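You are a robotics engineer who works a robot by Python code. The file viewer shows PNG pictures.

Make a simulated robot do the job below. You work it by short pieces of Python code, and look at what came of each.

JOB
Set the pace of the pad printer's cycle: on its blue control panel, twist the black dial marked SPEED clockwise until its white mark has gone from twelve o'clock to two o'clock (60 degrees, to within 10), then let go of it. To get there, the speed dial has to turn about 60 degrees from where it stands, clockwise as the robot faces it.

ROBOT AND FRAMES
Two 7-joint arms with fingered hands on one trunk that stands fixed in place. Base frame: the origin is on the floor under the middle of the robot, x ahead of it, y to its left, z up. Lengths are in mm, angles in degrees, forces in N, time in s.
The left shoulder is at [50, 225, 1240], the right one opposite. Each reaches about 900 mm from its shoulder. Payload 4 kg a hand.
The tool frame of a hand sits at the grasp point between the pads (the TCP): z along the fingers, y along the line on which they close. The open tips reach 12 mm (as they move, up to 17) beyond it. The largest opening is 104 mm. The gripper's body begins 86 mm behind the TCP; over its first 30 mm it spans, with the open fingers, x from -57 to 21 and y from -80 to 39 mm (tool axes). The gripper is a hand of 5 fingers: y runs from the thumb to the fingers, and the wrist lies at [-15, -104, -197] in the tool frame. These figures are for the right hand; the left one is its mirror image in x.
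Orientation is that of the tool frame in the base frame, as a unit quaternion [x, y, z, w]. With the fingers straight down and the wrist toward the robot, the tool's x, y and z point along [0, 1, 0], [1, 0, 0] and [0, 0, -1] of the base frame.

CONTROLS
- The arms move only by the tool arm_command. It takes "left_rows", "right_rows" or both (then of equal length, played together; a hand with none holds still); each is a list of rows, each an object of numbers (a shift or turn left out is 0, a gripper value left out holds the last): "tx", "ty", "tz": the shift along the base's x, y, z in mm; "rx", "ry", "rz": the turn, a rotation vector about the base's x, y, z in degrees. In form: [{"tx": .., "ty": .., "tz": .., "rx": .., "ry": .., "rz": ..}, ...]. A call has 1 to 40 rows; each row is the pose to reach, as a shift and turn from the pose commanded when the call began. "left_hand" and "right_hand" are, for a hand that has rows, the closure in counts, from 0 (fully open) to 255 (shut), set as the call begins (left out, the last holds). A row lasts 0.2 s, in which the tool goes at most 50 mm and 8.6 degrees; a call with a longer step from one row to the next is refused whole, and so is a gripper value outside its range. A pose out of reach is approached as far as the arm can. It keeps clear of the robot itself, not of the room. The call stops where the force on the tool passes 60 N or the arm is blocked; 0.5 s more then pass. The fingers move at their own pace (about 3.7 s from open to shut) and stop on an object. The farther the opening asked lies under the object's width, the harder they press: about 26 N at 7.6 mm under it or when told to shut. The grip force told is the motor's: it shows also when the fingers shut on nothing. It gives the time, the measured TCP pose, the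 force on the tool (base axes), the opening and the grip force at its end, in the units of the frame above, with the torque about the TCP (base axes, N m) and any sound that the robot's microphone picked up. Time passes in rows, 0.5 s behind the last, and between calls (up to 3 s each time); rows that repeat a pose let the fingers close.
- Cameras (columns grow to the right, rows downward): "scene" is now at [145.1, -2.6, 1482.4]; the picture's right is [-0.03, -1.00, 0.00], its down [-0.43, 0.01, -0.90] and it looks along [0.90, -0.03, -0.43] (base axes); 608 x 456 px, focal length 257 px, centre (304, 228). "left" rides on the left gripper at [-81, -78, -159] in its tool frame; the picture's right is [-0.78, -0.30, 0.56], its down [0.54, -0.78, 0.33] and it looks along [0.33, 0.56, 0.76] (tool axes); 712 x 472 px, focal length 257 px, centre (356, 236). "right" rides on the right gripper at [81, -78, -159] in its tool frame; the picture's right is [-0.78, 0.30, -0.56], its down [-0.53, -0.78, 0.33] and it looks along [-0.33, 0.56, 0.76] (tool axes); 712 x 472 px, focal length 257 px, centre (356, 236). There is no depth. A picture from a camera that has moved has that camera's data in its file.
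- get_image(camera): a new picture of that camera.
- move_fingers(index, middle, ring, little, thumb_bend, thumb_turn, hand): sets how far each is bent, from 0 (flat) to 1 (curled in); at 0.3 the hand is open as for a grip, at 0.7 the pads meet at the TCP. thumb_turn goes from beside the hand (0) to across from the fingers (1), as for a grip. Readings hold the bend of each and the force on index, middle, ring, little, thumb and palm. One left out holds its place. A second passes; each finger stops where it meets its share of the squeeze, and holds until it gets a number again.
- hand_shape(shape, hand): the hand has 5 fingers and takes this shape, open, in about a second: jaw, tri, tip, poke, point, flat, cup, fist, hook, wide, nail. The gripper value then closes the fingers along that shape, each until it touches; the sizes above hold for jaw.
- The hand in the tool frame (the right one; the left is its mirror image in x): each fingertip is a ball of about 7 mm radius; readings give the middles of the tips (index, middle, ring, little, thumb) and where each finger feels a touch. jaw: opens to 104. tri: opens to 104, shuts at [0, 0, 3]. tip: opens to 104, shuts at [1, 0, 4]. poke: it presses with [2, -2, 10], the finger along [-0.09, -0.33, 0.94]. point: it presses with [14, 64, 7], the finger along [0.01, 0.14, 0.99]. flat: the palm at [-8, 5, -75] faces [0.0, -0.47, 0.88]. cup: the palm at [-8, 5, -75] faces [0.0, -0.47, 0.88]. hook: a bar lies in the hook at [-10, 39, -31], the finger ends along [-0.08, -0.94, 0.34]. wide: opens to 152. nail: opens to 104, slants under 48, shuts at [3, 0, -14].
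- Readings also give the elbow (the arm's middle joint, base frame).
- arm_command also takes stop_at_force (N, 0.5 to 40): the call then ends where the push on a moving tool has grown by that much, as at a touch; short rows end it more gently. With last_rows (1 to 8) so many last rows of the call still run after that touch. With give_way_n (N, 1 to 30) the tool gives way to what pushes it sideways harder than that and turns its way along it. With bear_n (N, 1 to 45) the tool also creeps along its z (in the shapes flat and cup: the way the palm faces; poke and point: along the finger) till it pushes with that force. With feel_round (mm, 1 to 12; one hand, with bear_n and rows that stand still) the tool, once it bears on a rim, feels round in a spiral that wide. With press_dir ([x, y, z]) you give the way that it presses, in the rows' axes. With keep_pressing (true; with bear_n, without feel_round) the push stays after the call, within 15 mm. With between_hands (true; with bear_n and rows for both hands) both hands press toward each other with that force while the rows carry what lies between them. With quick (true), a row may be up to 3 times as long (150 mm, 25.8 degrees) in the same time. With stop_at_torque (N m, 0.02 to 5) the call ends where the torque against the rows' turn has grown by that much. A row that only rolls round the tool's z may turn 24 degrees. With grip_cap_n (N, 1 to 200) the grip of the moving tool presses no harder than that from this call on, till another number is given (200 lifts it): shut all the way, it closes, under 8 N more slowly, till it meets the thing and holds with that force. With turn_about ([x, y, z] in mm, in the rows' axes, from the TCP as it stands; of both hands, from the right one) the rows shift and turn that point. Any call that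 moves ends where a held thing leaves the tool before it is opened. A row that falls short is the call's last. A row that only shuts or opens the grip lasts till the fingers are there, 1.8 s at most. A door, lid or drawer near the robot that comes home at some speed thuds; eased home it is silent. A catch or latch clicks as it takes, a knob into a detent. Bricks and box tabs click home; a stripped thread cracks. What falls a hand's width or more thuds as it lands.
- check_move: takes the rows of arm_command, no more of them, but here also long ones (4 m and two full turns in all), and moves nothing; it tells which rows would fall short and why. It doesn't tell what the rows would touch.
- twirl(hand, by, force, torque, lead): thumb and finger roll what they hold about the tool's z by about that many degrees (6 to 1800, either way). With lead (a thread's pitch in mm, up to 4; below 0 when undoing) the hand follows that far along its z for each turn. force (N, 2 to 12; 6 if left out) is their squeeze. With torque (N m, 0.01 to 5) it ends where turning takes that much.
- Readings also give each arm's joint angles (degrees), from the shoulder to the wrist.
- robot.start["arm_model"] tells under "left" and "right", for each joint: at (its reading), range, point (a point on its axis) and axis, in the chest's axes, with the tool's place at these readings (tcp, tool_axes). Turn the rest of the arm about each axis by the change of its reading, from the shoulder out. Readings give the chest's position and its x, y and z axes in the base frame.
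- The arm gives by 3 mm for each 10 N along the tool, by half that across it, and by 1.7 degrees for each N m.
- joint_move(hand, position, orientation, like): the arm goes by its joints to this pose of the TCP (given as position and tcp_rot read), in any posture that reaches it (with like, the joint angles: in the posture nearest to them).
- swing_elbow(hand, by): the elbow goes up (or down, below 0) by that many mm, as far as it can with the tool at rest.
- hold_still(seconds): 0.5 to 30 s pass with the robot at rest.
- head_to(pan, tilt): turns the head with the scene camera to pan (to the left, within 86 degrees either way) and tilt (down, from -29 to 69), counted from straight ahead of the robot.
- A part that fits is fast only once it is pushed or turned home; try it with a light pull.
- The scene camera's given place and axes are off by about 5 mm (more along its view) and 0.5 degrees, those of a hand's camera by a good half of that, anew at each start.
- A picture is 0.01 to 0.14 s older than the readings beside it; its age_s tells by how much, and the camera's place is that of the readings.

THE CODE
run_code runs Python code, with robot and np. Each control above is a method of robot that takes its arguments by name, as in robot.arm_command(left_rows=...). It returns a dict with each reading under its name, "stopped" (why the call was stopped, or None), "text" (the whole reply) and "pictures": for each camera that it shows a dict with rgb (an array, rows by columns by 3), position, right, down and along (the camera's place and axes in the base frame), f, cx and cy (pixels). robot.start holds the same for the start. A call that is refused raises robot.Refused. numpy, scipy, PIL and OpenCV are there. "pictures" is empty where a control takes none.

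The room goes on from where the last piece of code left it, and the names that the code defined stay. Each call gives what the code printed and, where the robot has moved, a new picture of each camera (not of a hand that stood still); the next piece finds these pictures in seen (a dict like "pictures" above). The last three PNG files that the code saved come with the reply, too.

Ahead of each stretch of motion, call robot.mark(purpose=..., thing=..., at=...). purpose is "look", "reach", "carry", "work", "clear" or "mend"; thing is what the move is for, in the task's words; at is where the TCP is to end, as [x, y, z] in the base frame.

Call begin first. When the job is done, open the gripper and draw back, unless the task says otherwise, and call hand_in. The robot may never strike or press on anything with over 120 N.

Request:
begin()

```text
The code runs in /workdir/runs/start0.
t: 0.0
left_position: [479.7, 232.6, 1438.4]
left_tcp_rot: [0.707, 0.707, -0.001, 0.0]
left_force: [0.3, 0.5, 0.5]
left_moment: [-0.03, 0.01, -0.01]
left_finger_gap: 103.5
left_grip_force: 0.1
left_shape: jaw
left_bend: [0.3, 0.3, 0.3, 0.3, 0.3, 0.97]
left_finger forces: [0.0, 0.0, 0.0, 0.0, 0.0, 0.0]
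left_fingertips: [[-5.7, 59.0, 3.5], [11.4, 59.1, 3.2], [28.7, 59.9, 0.3], [43.0, 56.5, -19.5], [-0.6, -59.1, 1.8]]
left_joint angles: [128.4, 44.3, -72.1, 89.3, 90.9, -108.9, 45.4]
left_elbow: [250.6, 456.1, 1411.2]
right_position: [439.9, -138.9, 1485.1]
right_tcp_rot: [0.707, 0.707, -0.001, 0.0]
right_force: [0.1, 0.4, -0.7]
right_moment: [0.03, 0.0, -0.04]
right_finger_gap: 103.8
right_grip_force: 0.0
right_shape: jaw
right_bend: [0.3, 0.3, 0.3, 0.3, 0.3, 0.97]
right_finger forces: [0.1, 0.0, 0.0, 0.0, 0.0, 0.0]
right_fingertips: [[5.4, 58.1, 2.9], [-11.2, 59.2, 3.7], [-28.1, 58.7, -0.3], [-43.1, 56.6, -18.9], [-0.2, -59.3, 2.7]]
right_joint angles: [143.1, 32.7, -83.8, 84.1, -77.6, 105.9, -126.1]
right_elbow: [232.2, -397.5, 1484.5]
chest position: [0.3, 0.1, 1239.1]
chest axes: [[1.0, 0.0, 0.0], [0.0, 1.0, 0.0], [0.0, 0.0, 1.0]]
head pan, tilt: [-1.6, 25.5]
at 0 s; pictures: scene, right, left
```

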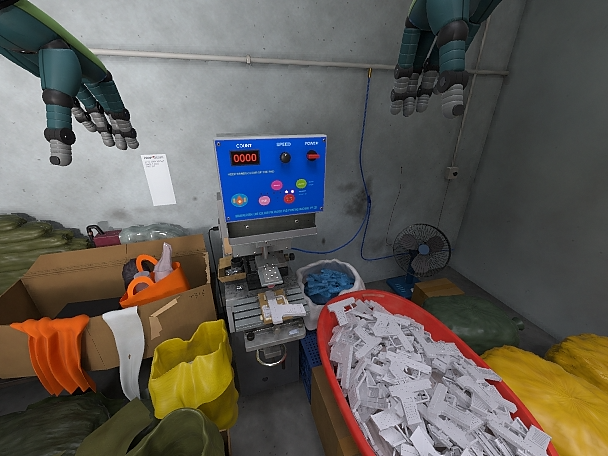

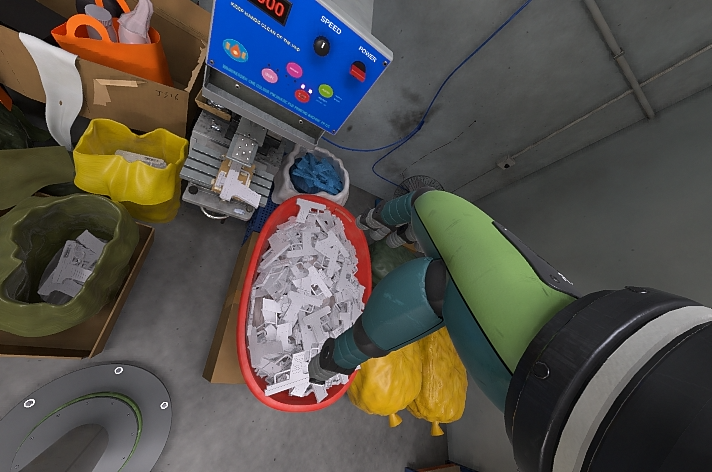

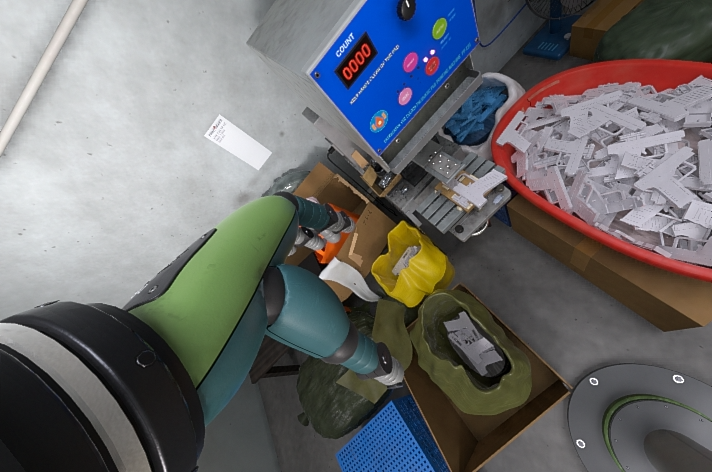

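```python
from PIL import Image
import cv2, json
P=robot.start['pictures']
for k,v in P.items():
    print(k,{a:(b if a!='rgb' else b.shape) for a,b in v.items()})
print(robot.start.keys())
print(robot.start['arm_model'])
def crop(p,x0,y0,x1,y1,s,name):
    im=Image.fromarray(p['rgb']).crop((x0,y0,x1,y1)).resize(((x1-x0)*s,(y1-y0)*s),Image.BICUBIC); im.save(name)
crop(P['scene'],205,125,335,235,8,'a.png')
crop(P['right'],200,0,400,140,5,'b.png')
crop(P['left'],300,0,490,170,5,'c.png')
```

```text
scene {'position': array([ 145.1,   -2.6, 1482.4]), 'right': array([-0.0279, -0.9996,  0.    ]), 'down': array([-0.4298,  0.012 , -0.9028]), 'along': array([ 0.9025, -0.0252, -0.43  ]), 'f': 256.6, 'cx': 304.0, 'cy': 228.0, 'age_s': 0.131, 'rgb': (456, 608, 3)}
right {'position': array([ 363.2,  -57.6, 1644. ]), 'right': array([ 0.296 , -0.7762,  0.5567]), 'down': array([-0.7761, -0.5352, -0.3335]), 'along': array([ 0.5568, -0.3333, -0.7608]), 'f': 256.8, 'cx': 356.0, 'cy': 236.0, 'age_s': 0.12, 'rgb': (472, 712, 3)}
left {'position': array([ 402.6,  151.9, 1597.3]), 'right': array([-0.296 , -0.7766, -0.5562]), 'down': array([-0.7771,  0.5344, -0.3325]), 'along': array([ 0.5554,  0.3338, -0.7616]), 'f': 256.8, 'cx': 356.0, 'cy': 236.0, 'age_s': 0.1, 'rgb': (472, 712, 3)}
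dict_keys(['stopped', 'text', 't', 'left_position', 'left_tcp_rot', 'left_force', 'left_moment', 'left_finger_gap', 'left_grip_force', 'left_shape', 'left_bend', 'left_finger forces', 'left_fingertips', 'left_joint angles', 'left_elbow', 'right_position', 'right_tcp_rot', 'right_force', 'right_moment', 'right_finger_gap', 'right_grip_force', 'right_shape', 'right_bend', 'right_finger forces', 'right_fingertips', 'right_joint angles', 'right_elbow', 'chest position', 'chest axes', 'head pan, tilt', 'pictures', 'arm_model'])
{'left': {'at': [128.45, 44.26, -72.13, 89.26, 90.88, -108.87, 45.41], 'range': [[-66.0, 170.0], [-23.0, 147.0], [-147.0, 147.0], [2.0, 144.0], [-164.0, 164.0], [-115.0, 115.0], [-172.0, 172.0]], 'point': [[50.0, 155.0, 0.0], [50.0, 225.0, 0.0], [108.9, 298.3, 46.8], [252.9, 455.6, 168.9], [299.6, 398.7, 247.3], [375.1, 247.8, 395.2], [408.2, 247.8, 351.2]], 'axis': [[0.0, -1.0, 0.0], [-0.6218, 0.0, 0.7832], [-0.5609, -0.6979, -0.4453], [0.7595, -0.2198, -0.6122], [-0.3366, 0.6726, -0.6591], [-0.5682, -0.7032, -0.4274], [-0.6016, 0.0007, 0.7988]], 'slides': [False, False, False, False, False, False, False], 'tcp': [479.5, 232.6, 197.9], 'tool_axes': [[-0.0009, 1.0, -0.0016], [1.0, 0.0009, -0.0002], [-0.0002, -0.0016, -1.0]]}, 'right': {'at': [143.07, 32.71, -83.84, 84.15, -77.63, 105.92, -126.09], 'range': [[-66.0, 170.0], [-23.0, 147.0], [-147.0, 147.0], [2.0, 144.0], [-164.0, 164.0], [-115.0, 115.0], [-172.0, 172.0]], 'point': [[50.0, -155.0, 0.0], [50.0, -225.0, 0.0], [103.1, -281.8, 70.6], [231.7, -397.4, 245.3], [271.6, -327.8, 316.8], [336.1, -153.5, 442.5], [369.2, -153.5, 398.5]], 'axis': [[0.0, -1.0, 0.0], [0.7993, 0.0, -0.6009], [0.5056, -0.5405, 0.6725], [-0.8296, -0.0904, 0.551], [0.2873, 0.7771, 0.56], [-0.6453, 0.5891, -0.4863], [0.6019,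 0.0, -0.7986]], 'slides': [False, False, False, False, False, False, False], 'tcp': [440.5, -138.5, 245.2], 'tool_axes': [[0.0, 1.0, 0.0], [1.0, 0.0, 0.0001], [0.0001, 0.0, -1.0]]}}
at 0 s; pictures: a.png, b.png, c.png
```

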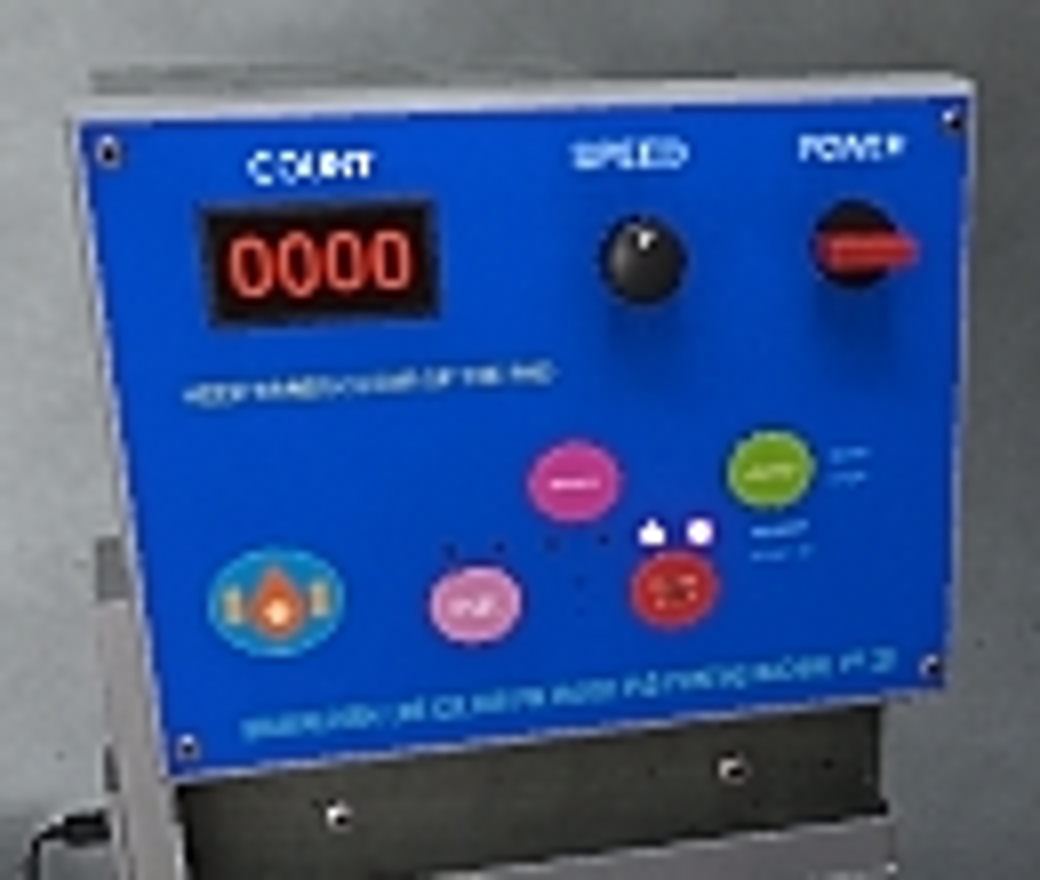

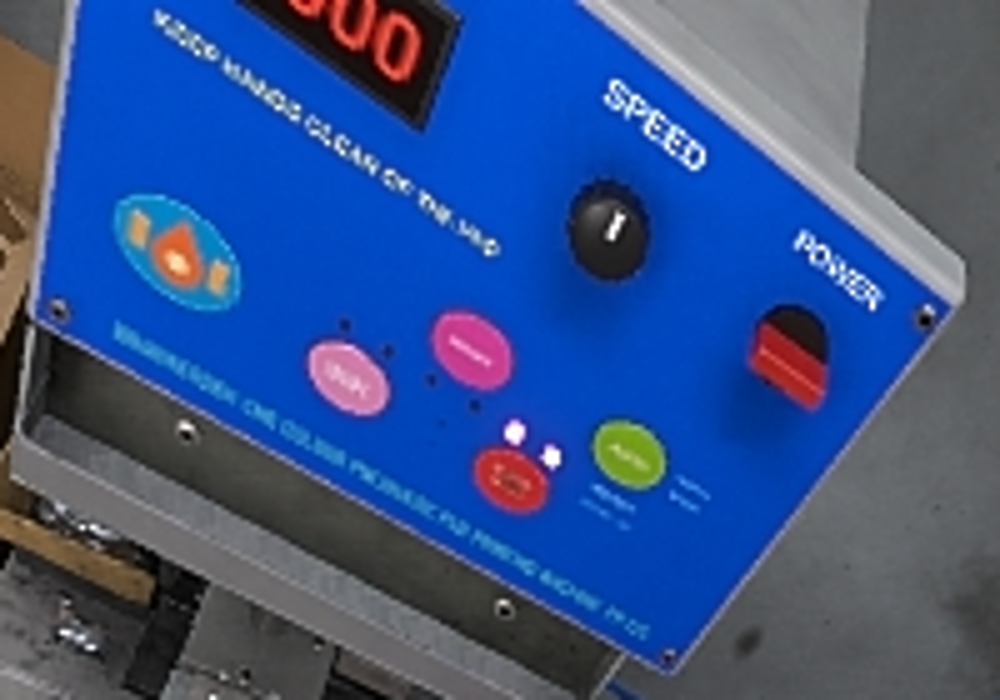

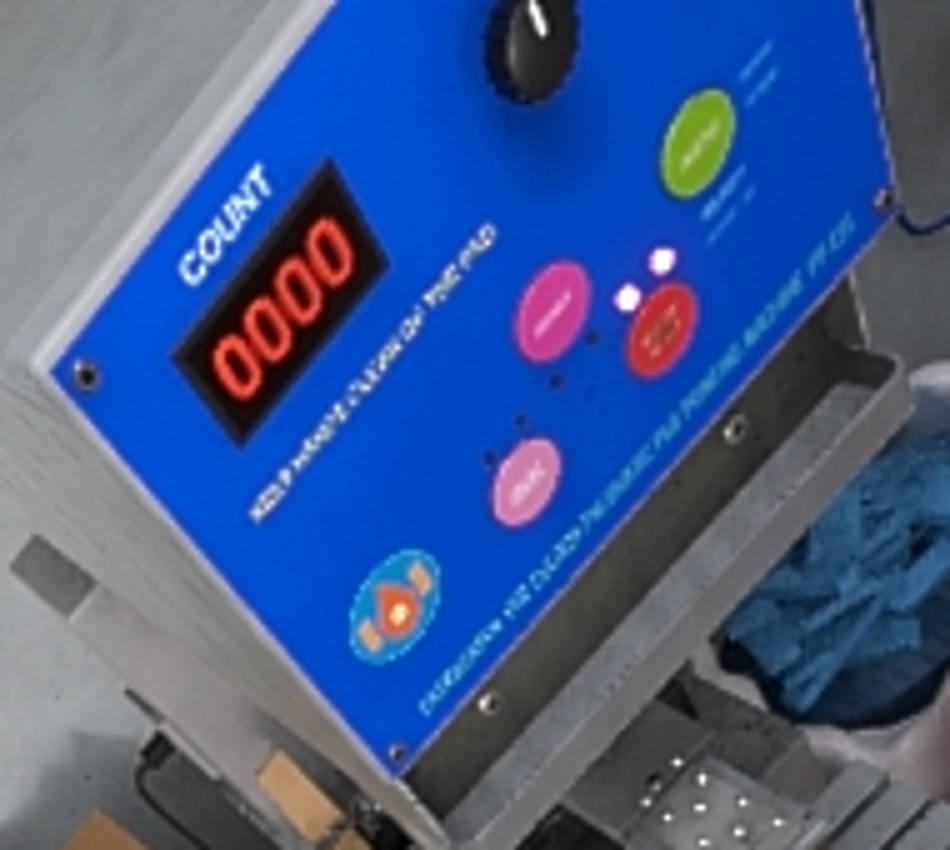

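```python
np.set_printoptions(precision=2,suppress=True,linewidth=150)
def ray(p,u,v):
    d=p['along']+p['right']*(u-p['cx'])/p['f']+p['down']*(v-p['cy'])/p['f']
    return np.array(p['position'],float),d/np.linalg.norm(d)
def proj(p,X):
    d=np.asarray(X,float)-p['position']; z=d@p['along']
    return np.stack([p['cx']+p['f']*(d@p['right'])/z,p['cy']+p['f']*(d@p['down'])/z],-1)
def tri(obs):
    A=np.zeros((3,3));b=np.zeros(3)
    for p,(u,v) in obs:
        o,d=ray(p,u,v);M=np.eye(3)-np.outer(d,d);A+=M;b+=M@o
    X=np.linalg.solve(A,b)
    return X,[proj(p,X)-np.array(uv) for p,uv in obs]
S=lambda x,y:(P['scene'],(205+x/8,125+y/8))
R_=lambda x,y:(P['right'],(200+x/5,y/5))
L_=lambda x,y:(P['left'],(300+x/5,y/5))
F={'TL':[S(107,152),L_(86,375)],
'TR':[S(953,121),R_(925,317)],
'BL':[S(187,748),R_(57,309),L_(397,752)],
'BR':[S(932,667),R_(668,658),L_(884,200)],
'mag':[S(575,482),R_(472,350),L_(553,311)],
'green':[S(770,469),R_(629,455),L_(698,143)],
'pink':[S(475,604),R_(348,377),L_(527,481)],
'red':[S(674,590),R_(511,480),L_(661,331)],
'led1':[S(652,533),R_(514,432),L_(628,298)],
'led2':[S(700,531),R_(552,456),L_(662,260)],
'logo':[S(277,601),R_(177,252),L_(395,606)],
'SPEED':[S(630,155),R_(654,126)],
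'POWER':[S(852,148),R_(839,270)],
'COUNT':[S(312,166),L_(226,226)],
's1':[S(338,815),R_(187,431),L_(489,702)],
's2':[S(732,769),R_(504,608),L_(736,430)],
'mark':[S(645,238),R_(616,226),L_(538,16)],
'dial':[S(645,264),R_(610,240),L_(541,44)],
'pow':[S(870,251),R_(787,376)],
}
X={}
for k,o in F.items():
    X[k],r=tri(o);print(k,X[k],np.array(r).ravel())
ks=['TL','TR','BL','BR','mag','green','pink','red','logo','SPEED','POWER','COUNT']
Q=np.array([X[k] for k in ks]);c=Q.mean(0);U,s,Vt=np.linalg.svd(Q-c);print(c,Vt[2]*100,(Q-c)@Vt[2])
```

```text
TL [ 875.68  205.47 1390.97] [ 1.12 -0.73 -0.43  2.38]
TR [ 966.4   -88.94 1387.35] [ 0.62  0.12 -0.55 -0.84]
BL [ 878.54  205.94 1169.49] [ 1.38 -0.31 -0.36 -1.28 -0.13  1.69]
BR [ 961.29  -89.38 1168.67] [ 1.29 -0.52 -0.51 -0.71 -0.57  1.82]
mag [ 919.95   55.92 1262.14] [ 1.19 -0.46 -0.42 -0.81 -0.37  1.84]
green [ 940.54  -19.79 1261.11] [ 1.17 -0.51 -0.44 -0.74 -0.45  1.96]
pink [ 908.91   95.79 1216.76] [ 1.29 -0.46 -0.44 -0.8  -0.41  1.75]
red [ 931.74   19.06 1213.87] [ 1.19 -0.43 -0.47 -0.73 -0.42  1.61]
led1 [ 927.34   27.01 1239.05] [ 1.21 -0.43 -0.46 -0.87 -0.35  1.76]
led2 [ 933.94    8.39 1237.68] [ 1.13 -0.43 -0.45 -0.71 -0.41  1.65]
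logo [ 890.51  168.47 1224.86] [ 1.21 -0.39 -0.23 -1.07 -0.14  1.81]
SPEED [ 933.35   33.27 1379.41] [ 0.58  0.2  -0.59 -1.01]
POWER [ 961.29  -50.18 1378.17] [ 0.63  0.15 -0.58 -0.91]
COUNT [ 895.28  141.33 1383.7 ] [ 0.93 -0.77 -0.37  2.41]
s1 [ 920.41  159.62 1120.45] [ 1.35 -0.24 -0.53 -1.21 -0.15  1.38]
s2 [ 963.67   -3.79 1120.63] [ 1.29 -0.36 -0.64 -0.7  -0.49  1.24]
mark [ 904.55   25.29 1356.15] [ 1.34 -0.4  -0.73 -1.23 -0.34  2.06]
dial [ 912.04   25.89 1345.74] [ 1.32 -0.43 -0.8  -0.87 -0.55  1.8 ]
pow [ 934.29  -56.47 1344.39] [ 0.82  0.17 -0.75 -1.08]
[ 921.96   56.41 1286.37] [95.81 28.6  -1.56] [-3.34 -0.57  2.99 -2.17 -1.69 -3.59 -0.15 -0.18  2.88  2.84  5.77 -2.8 ]
at 0 s; pictures: none, as the robot has not moved
```

```python
from scipy.optimize import least_squares
from scipy.spatial.transform import Rotation as Rot
def adj(p,d):
    R=Rot.from_rotvec(np.radians(d[3:])).as_matrix()
    q=dict(p);q['position']=p['position']+d[:3]
    for a in('right','down','along'):q[a]=R@p[a]
    return q
names=list(F); cams=['scene','right','left']
cid={id(P[c]):i for i,c in enumerate(cams)}
flat=['mag','green','pink','red','logo','SPEED','POWER','COUNT','TL','TR','BL','BR']
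def res(x):
    cs=[adj(P[c],x[6*i:6*i+6]) for i,c in enumerate(cams)]
    yaw,pit,d=x[18:21]
    n=np.array([np.cos(yaw)*np.cos(pit),np.sin(yaw)*np.cos(pit),np.sin(pit)])
    r=[]
    for i,sg in enumerate([1,.6,.6]):
        r+=list(x[6*i:6*i+3]/(4*sg))+list(x[6*i+3:6*i+6]/(.4*sg))
    for j,k in enumerate(names):
        Y=x[21+3*j:24+3*j]
        for p,uv in F[k]:
            r+=list((proj(cs[cid[id(p)]],Y)-uv)/(0.15 if k not in('dial','pow','mark') else .5))
        if k in flat:r.append((Y@n-d)/1.0)
    return np.array(r)
x0=np.r_[np.zeros(18),.29,0,900,np.concatenate([X[k] for k in names])]
sol=least_squares(res,x0);x=sol.x
print(x[:18].reshape(3,6),np.degrees(x[18:20]),x[20],sol.cost)
C=np.linalg.inv(sol.jac.T@sol.jac);sd=np.sqrt(np.diag(C));print(np.degrees(sd[18:20]))
yaw,pit,d=x[18:21];n=np.array([np.cos(yaw)*np.cos(pit),np.sin(yaw)*np.cos(pit),np.sin(pit)])
for j,k in enumerate(names):print(k,x[21+3*j:24+3*j],sd[21+3*j:24+3*j],round(x[21+3*j:24+3*j]@n-d,1))
CA={c:adj(P[c],x[6*i:6*i+6]) for i,c in enumerate(cams)}
crop(P['scene'],270,142,326,172,18,'a.png')
crop(P['right'],302,26,374,90,14,'b.png')
crop(P['left'],385,0,430,35,20,'c.png')
```

```text
[[ 0.82 -1.25  2.86 -0.24  0.1  -0.24]
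 [ 1.48 -0.73 -0.04  0.23 -0.05 -0.1 ]
 [-1.77  1.18 -1.   -0.11 -0.04  0.1 ]] [15.53 -0.1 ] 902.2218090489985 14.973534993966604
[0.45 0.47]
TL [ 881.44  204.99 1389.23] [7.98 3.17 3.75] -0.5
TR [ 963.47  -91.53 1389.47] [9.5  2.99 3.96] -0.8
BL [ 881.16  205.03 1168.62] [8.27 3.42 6.75] -0.4
BR [ 964.01  -91.58 1167.96] [9.8  3.22 7.04] 0.1
mag [ 923.37   54.5  1261.17] [8.67 2.4  5.42] -0.1
green [ 944.25  -21.7  1260.08] [9.1  2.58 5.52] -0.4
pink [ 911.92   94.51 1215.89] [8.59 2.55 6.06] -0.4
red [ 934.34   17.49 1213.16] [9.   2.48 6.16] 0.6
led1 [ 930.72   25.4  1237.97] [8.85 2.44 5.77] -0.8
led2 [ 937.25    6.77 1236.63] [8.99 2.49 5.82] 0.5
logo [ 892.67  167.41 1224.51] [8.27 3.   5.9 ] 0.6
SPEED [ 930.48   30.02 1381.87] [8.74 2.31 3.93] -0.1
POWER [ 954.52  -52.92 1381.73] [9.26 2.67 4.01] 0.9
COUNT [ 900.55  140.18 1382.31] [8.22 2.63 3.84] 0.6
s1 [ 923.44  158.49 1119.1 ] [9.25 3.14 7.74] 28.0
s2 [ 966.78   -5.6  1119.25] [10.03  2.72  7.86] 25.8
mark [ 909.51   23.53 1354.71] [8.46 2.35 4.23] -22.0
dial [ 916.7    24.25 1344.37] [8.64 2.37 4.39] -14.8
pow [ 930.22  -59.31 1347.32] [10.1   2.81  4.86] -24.2
at 0 s; pictures: a.png, b.png, c.png
```

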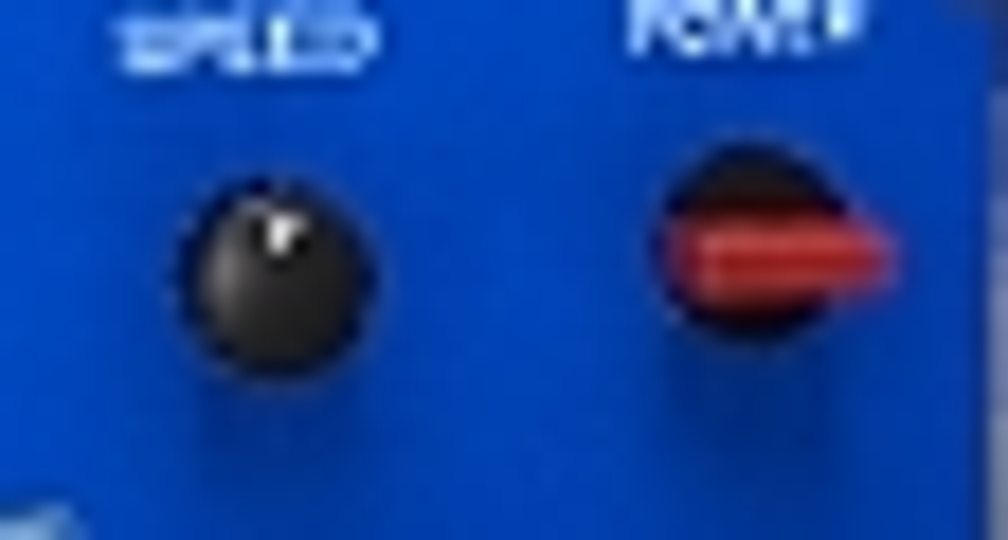

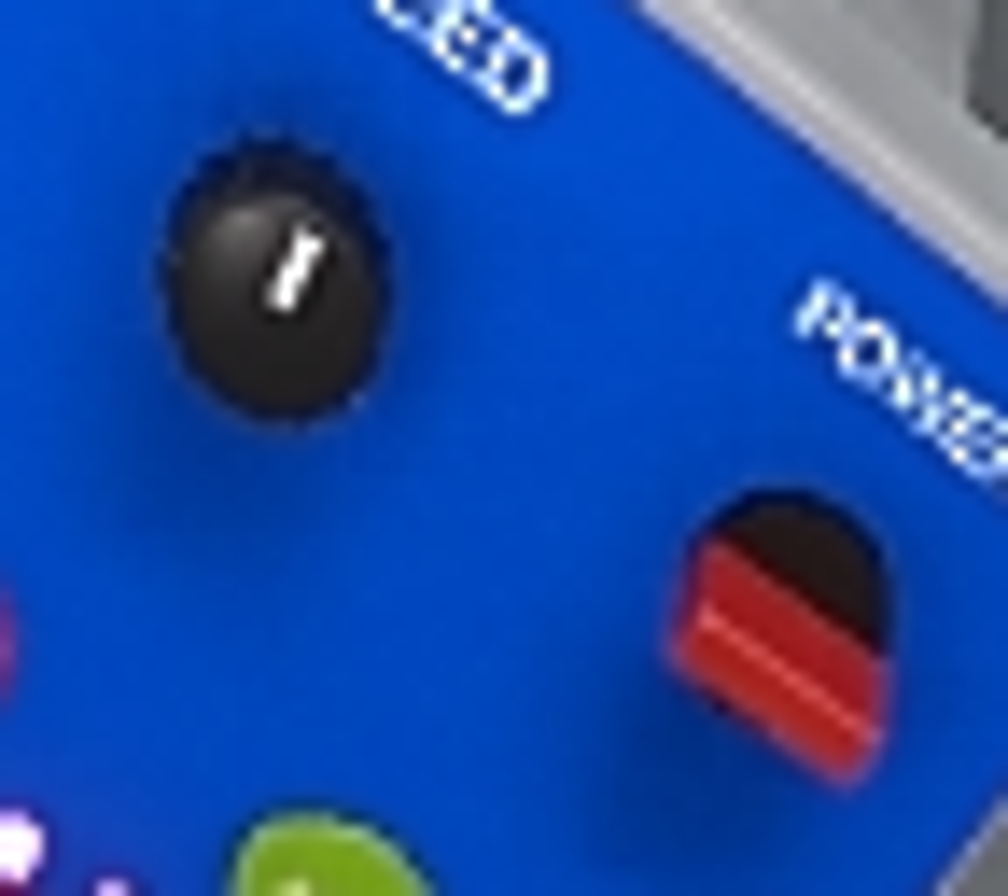

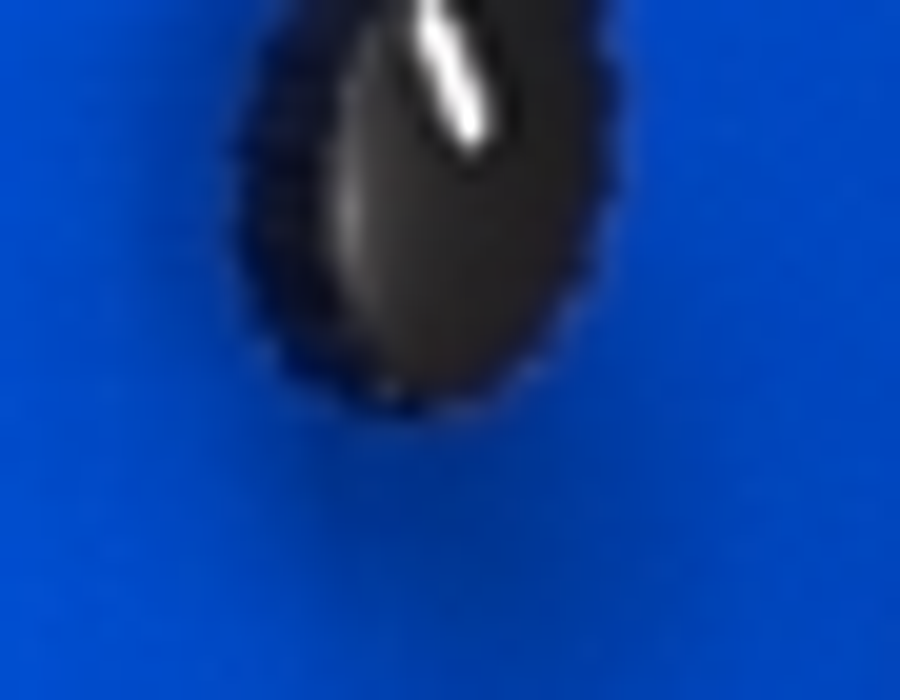

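```python
AM=robot.start['arm_model']; chest=np.array(robot.start['chest position'])
def fk(side,q,full=False):
    m=AM[side];R=np.eye(3);t=np.zeros(3);pts=[]
    for i in range(7):
        a=np.array(m['axis'][i]);a/=np.linalg.norm(a);p=np.array(m['point'][i])
        pts.append(R@p+t+chest)
        Ri=Rot.from_rotvec(a*np.radians(q[i]-m['at'][i])).as_matrix()
        t=R@(p-Ri@p)+t;R=R@Ri
    out=(R@np.array(m['tcp'])+t+chest,R@np.array(m['tool_axes']).T)
    return out+(np.array(pts),) if full else out
for e in [2,5,10,15,20,25,30,40]:
    q=list(AM['left']['at']);q[3]=e;_,_,pts=fk('left',q,True);print(e,np.linalg.norm(pts[5]-pts[1]))
n=np.array([np.cos(yaw),np.sin(yaw),0]);up=np.array([0,0,1.]);rt=np.cross(n,up)
D0=np.array([916.7,24.8,1344.5]);D0=D0+n*(d+2.4-D0@n)  # dial axis on the panel
print(D0,rt)
def Rtool(roll):  # roll: clock angle of tool y (thumb->fingers), cw from up
    a=np.radians(roll);y=up*np.cos(a)+rt*np.sin(a);return np.c_[np.cross(y,n),y,n]
def row(p0,R0,p,R):
    rv=np.degrees(Rot.from_matrix(R@R0.T).as_rotvec());t=p-p0
    return dict(zip(['tx','ty','tz','rx','ry','rz'],map(float,np.r_[t,rv])))
for side,sh,wx in(('left',[50,225,1239],15),('right',[50,-225,1239],-15)):
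    for roll in range(-180,180,30):
        R=Rtool(roll);p=D0-14*n;w=p+R@np.array([wx,-104,-197])
        print(side,roll,round(np.linalg.norm(w-sh),1))
p0=np.array(robot.start['left_position']);R0=Rot.from_quat(robot.start['left_tcp_rot']).as_matrix()
for roll in (15,45,75,105):
    r=robot.check_move(left_rows=[row(p0,R0,D0-80*n,Rtool(roll)),row(p0,R0,D0-14*n,Rtool(roll))]);print(roll,r['text'])
```

```text
2 680.5915003044299
5 681.0959659025023
10 680.9002912942206
15 679.4095913788075
20 676.6267111008883
25 672.5569616559488
30 667.2081106758427
40 652.7163663241472
[ 930.91   28.75 1344.5 ] [ 0.27 -0.96  0.  ]
left -180 761.5
left -150 786.0
left -120 797.7
left -90 794.0
left -60 775.7
left -30 746.8
left 0 714.5
left 30 687.4
left 60 673.8
left 90 678.2
left 120 699.1
left 150 729.8
right -180 736.5
right -150 734.9
right -120 729.7
right -90 722.2
right -60 714.4
right -30 708.3
right 0 705.7
right 30 707.3
right 60 712.7
right 90 720.3
right 120 728.1
right 150 734.0
15 left hand would fall short: row 2 (row 2: the arm is stretched; short by 21.0 mm and 0.0 degrees; no clear posture reaches the last pose from here)
left fingertips at the last pose, as now bent (base frame): [[926.0, 6.0, 1399.0], [922.0, 22.0, 1404.0], [914.0, 36.0, 1409.0], [892.0, 46.0, 1410.0], [915.0, 40.0, 1287.0]]
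45 every row is in reach
left fingertips at the last pose, as now bent (base frame): [[932.0, -18.0, 1381.0], [930.0, -7.0, 1394.0], [923.0, 3.0, 1406.0], [901.0, 10.0, 1415.0], [908.0, 66.0, 1302.0]]
75 every row is in reach
left fingertips at the last pose, as now bent (base frame): [[935.0, -30.0, 1353.0], [936.0, -26.0, 1370.0], [931.0, -24.0, 1387.0], [911.0, -22.0, 1400.0], [904.0, 80.0, 1329.0]]
105 left hand would fall short: row 2 (row 2: the arm is stretched; short by 7.0 mm and 0.0 degrees; no clear posture reaches the last pose from here)
left fingertips at the last pose, as now bent (base frame): [[935.0, -27.0, 1323.0], [937.0, -32.0, 1339.0], [935.0, -38.0, 1356.0], [917.0, -44.0, 1371.0], [904.0, 80.0, 1359.0]]
at 0 s; pictures: scene
```

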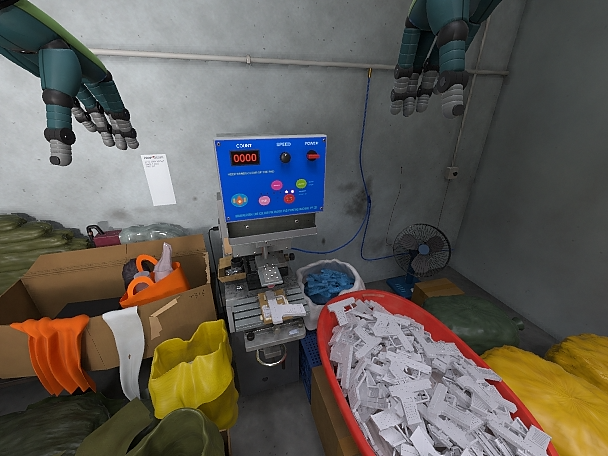

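```python
def path(p0,R0,p1,R1,N,ctrl=None):
    rv=Rot.from_matrix(R1@R0.T).as_rotvec();rows=[]
    for i in range(1,N+1):
        s=i/N;s=s*s*(3-2*s)
        p=p0+(p1-p0)*s if ctrl is None else (1-s)**2*p0+2*s*(1-s)*ctrl+s*s*p1
        rows.append(row(p0,R0,p,Rot.from_rotvec(rv*s).as_matrix()@R0))
    return rows
pre=D0-75*n;Rpre=Rtool(38)
print(pre,np.degrees(Rot.from_matrix(Rpre@R0.T).magnitude()))
rows=path(p0,R0,pre,Rpre,20)
A=np.array([list(r.values()) for r in rows]);dA=np.diff(np.r_[np.zeros((1,6)),A],axis=0)
print(np.linalg.norm(dA[:,:3],axis=1).max(),np.linalg.norm(dA[:,3:],axis=1).max())
r=robot.check_move(left_rows=rows);print(r['text'])
```

```text
[ 858.64    8.67 1344.5 ] 92.28266643709922
33.64249366849959 6.898129316173193
every row is in reach
left fingertips at the last pose, as now bent (base frame): [[872.0, -29.0, 1386.0], [870.0, -17.0, 1397.0], [862.0, -6.0, 1409.0], [840.0, 3.0, 1415.0], [851.0, 44.0, 1297.0]]
at 0 s; pictures: scene
```

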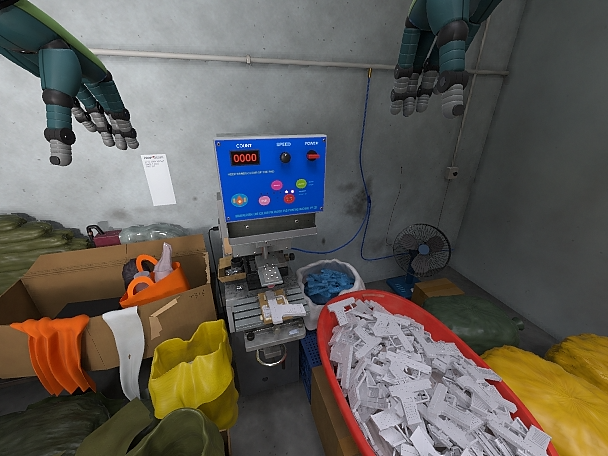

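```python
robot.mark(purpose="reach",thing="black dial marked SPEED",at=[float(v) for v in pre])
r=robot.hand_shape(shape="tip",hand="left")
r=robot.arm_command(left_rows=rows,left_hand=100);print(r['text'])
r1=r
```

```text
t: 5.2
left_position: [858.8, 7.9, 1344.5]
left_tcp_rot: [0.59, 0.392, 0.67, 0.222]
left_force: [0.6, 0.0, -0.1]
left_moment: [-0.01, 0.0, 0.01]
left_finger_gap: 62.4
left_grip_force: 0.0
left_shape: tip
left_bend: [0.45, 0.93, 0.95, 0.96, 0.46, 1.0]
left_finger forces: [0.0, 0.0, 0.0, 0.1, 0.1, 0.0]
left_fingertips: [[-0.3, 38.8, 4.1], [9.2, -3.5, -47.0], [24.6, -7.1, -55.5], [36.4, -7.7, -62.1], [0.6, -39.6, 2.4]]
left_joint angles: [97.8, 6.5, -100.7, 51.6, -33.3, -45.5, 83.2]
left_elbow: [397.3, 244.1, 1285.6]
right_position: [439.9, -138.9, 1485.1]
right_tcp_rot: [0.707, 0.707, -0.001, 0.0]
right_force: [0.0, 0.5, 0.1]
right_moment: [0.03, 0.0, 0.01]
right_finger_gap: 103.8
right_grip_force: 0.0
right_shape: jaw
right_bend: [0.3, 0.3, 0.3, 0.3, 0.3, 0.97]
right_finger forces: [0.0, 0.0, 0.0, 0.0, 0.0, 0.1]
right_fingertips: [[5.4, 58.1, 2.9], [-11.2, 59.2, 3.7], [-28.1, 58.7, -0.3], [-43.1, 56.6, -18.9], [-0.2, -59.3, 2.7]]
right_joint angles: [143.1, 32.7, -83.8, 84.2, -77.6, 105.9, -126.1]
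right_elbow: [232.2, -397.5, 1484.5]
left joints allow a turn about the tool's z of: [60.0, -50.0]
chest position: [0.3, 0.1, 1239.1]
chest axes: [[1.0, 0.0, 0.0], [0.0, 1.0, 0.0], [0.0, 0.0, 1.0]]
head pan, tilt: [-1.6, 25.5]
at 5 s; pictures: scene, left
```

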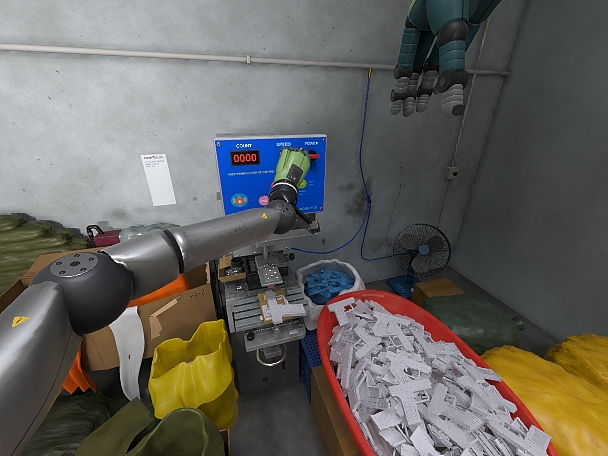

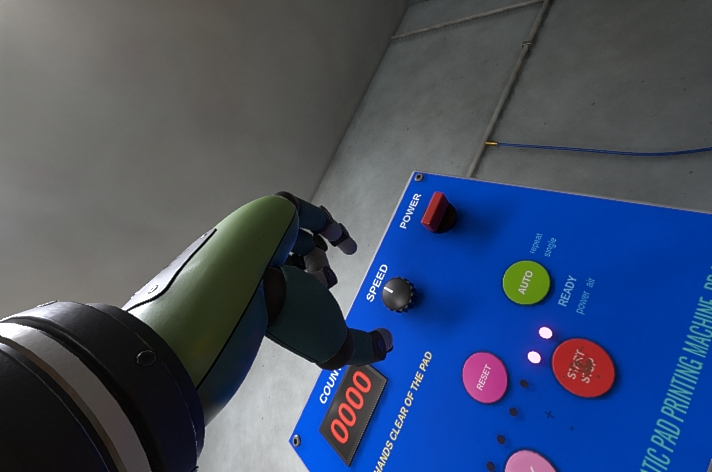

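```python
P1=dict(seen);P1['right']=robot.get_image(camera='right')['pictures']['right']
crop(P1['left'],330,160,630,410,4,'a.png')
crop(P1['left'],370,262,430,322,16,'b.png')
crop(P1['right'],200,0,400,180,5,'c.png')
```

```text
at 5 s; pictures: a.png, b.png, c.png
```

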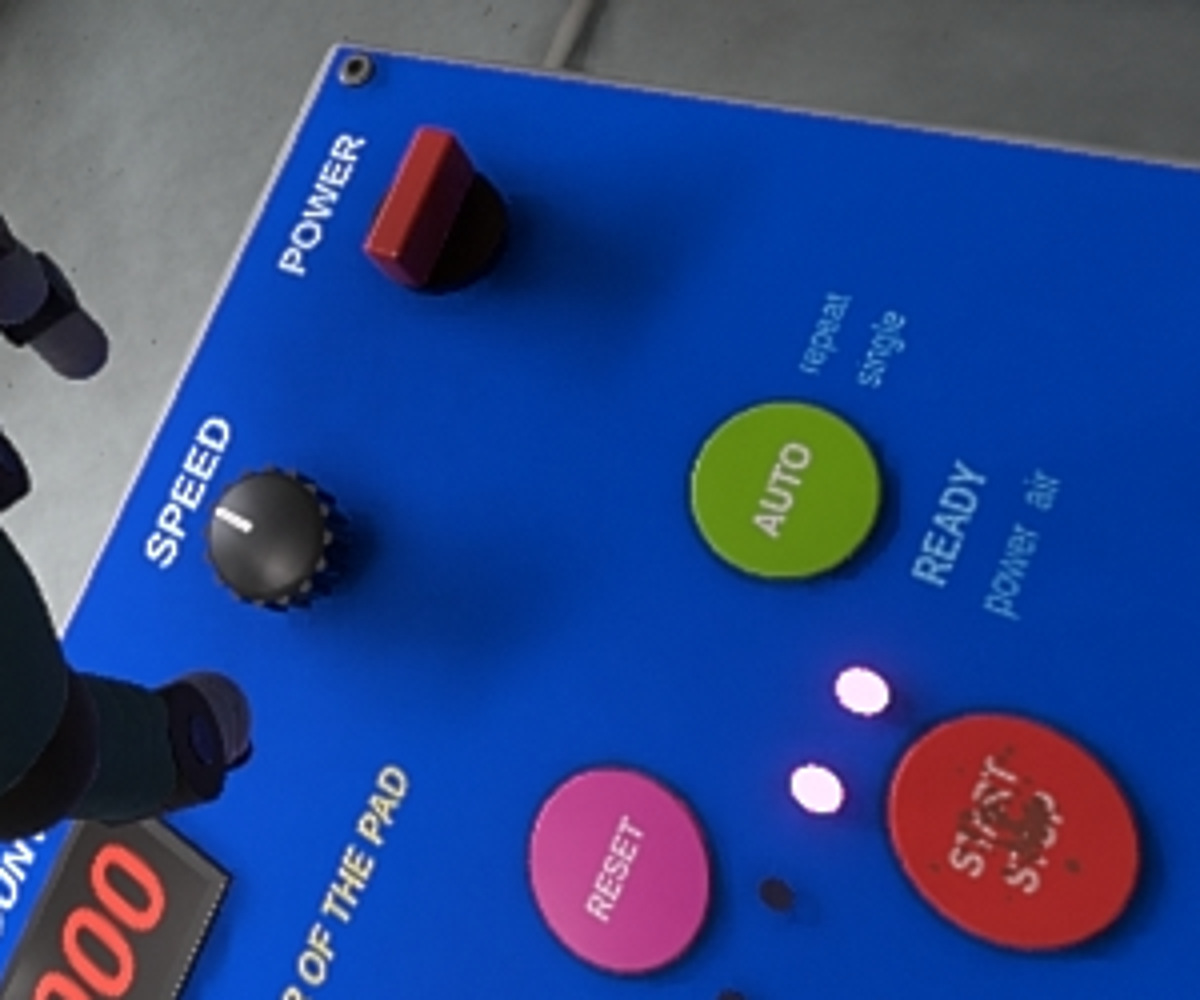

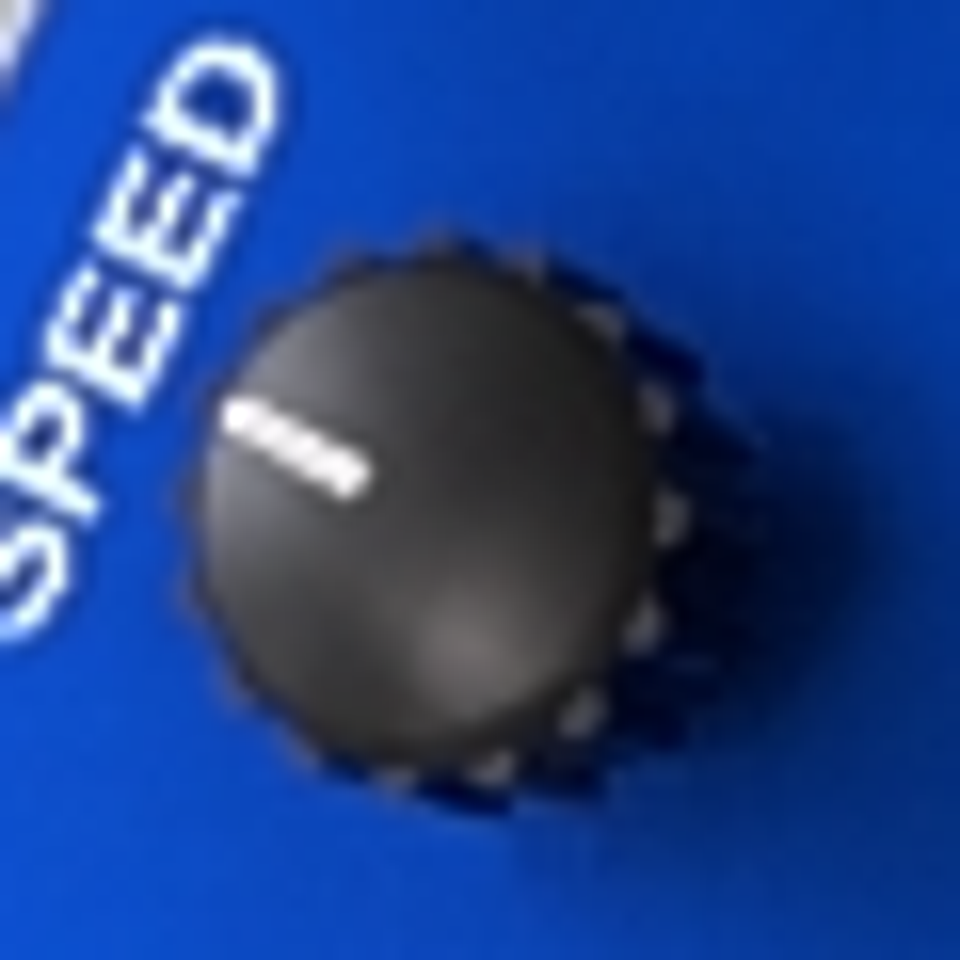

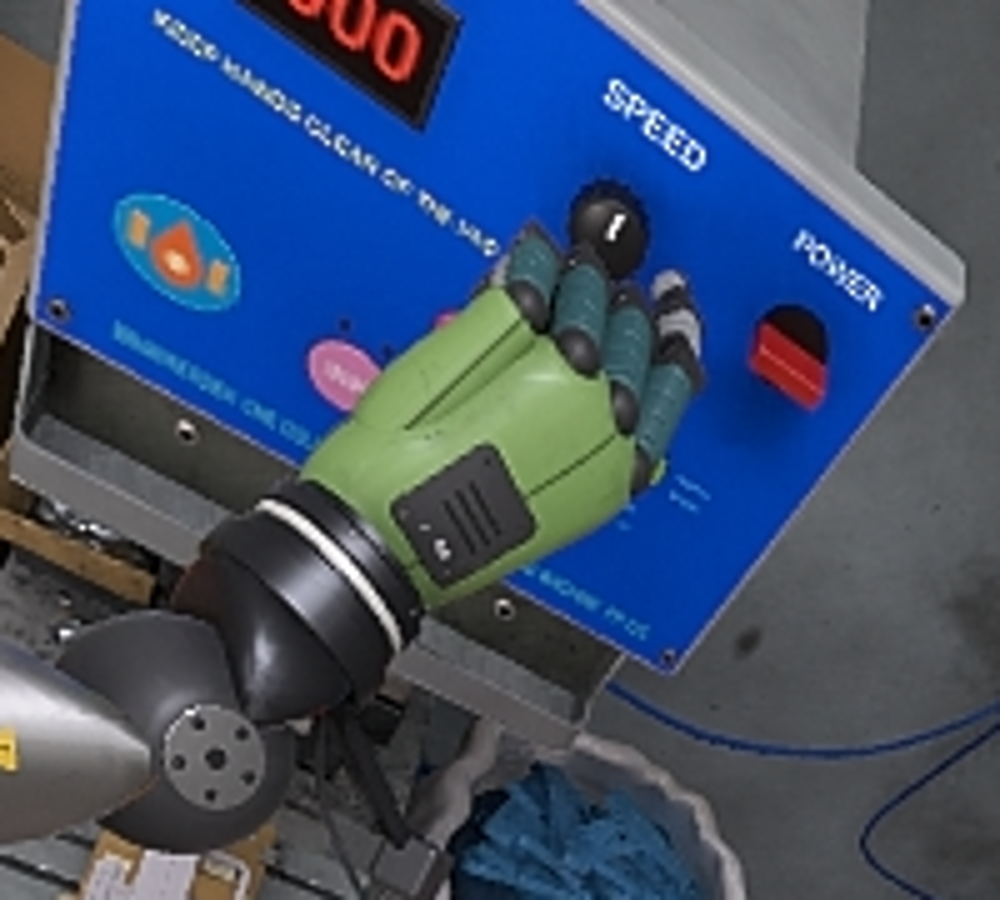

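```python
crop(P1['left'],280,310,420,472,7,'d.png')
crop(P1['left'],310,160,470,280,7,'e.png')
crop(P1['scene'],205,125,335,245,8,'f.png')
```

```text
at 5 s; pictures: d.png, e.png, f.png
```

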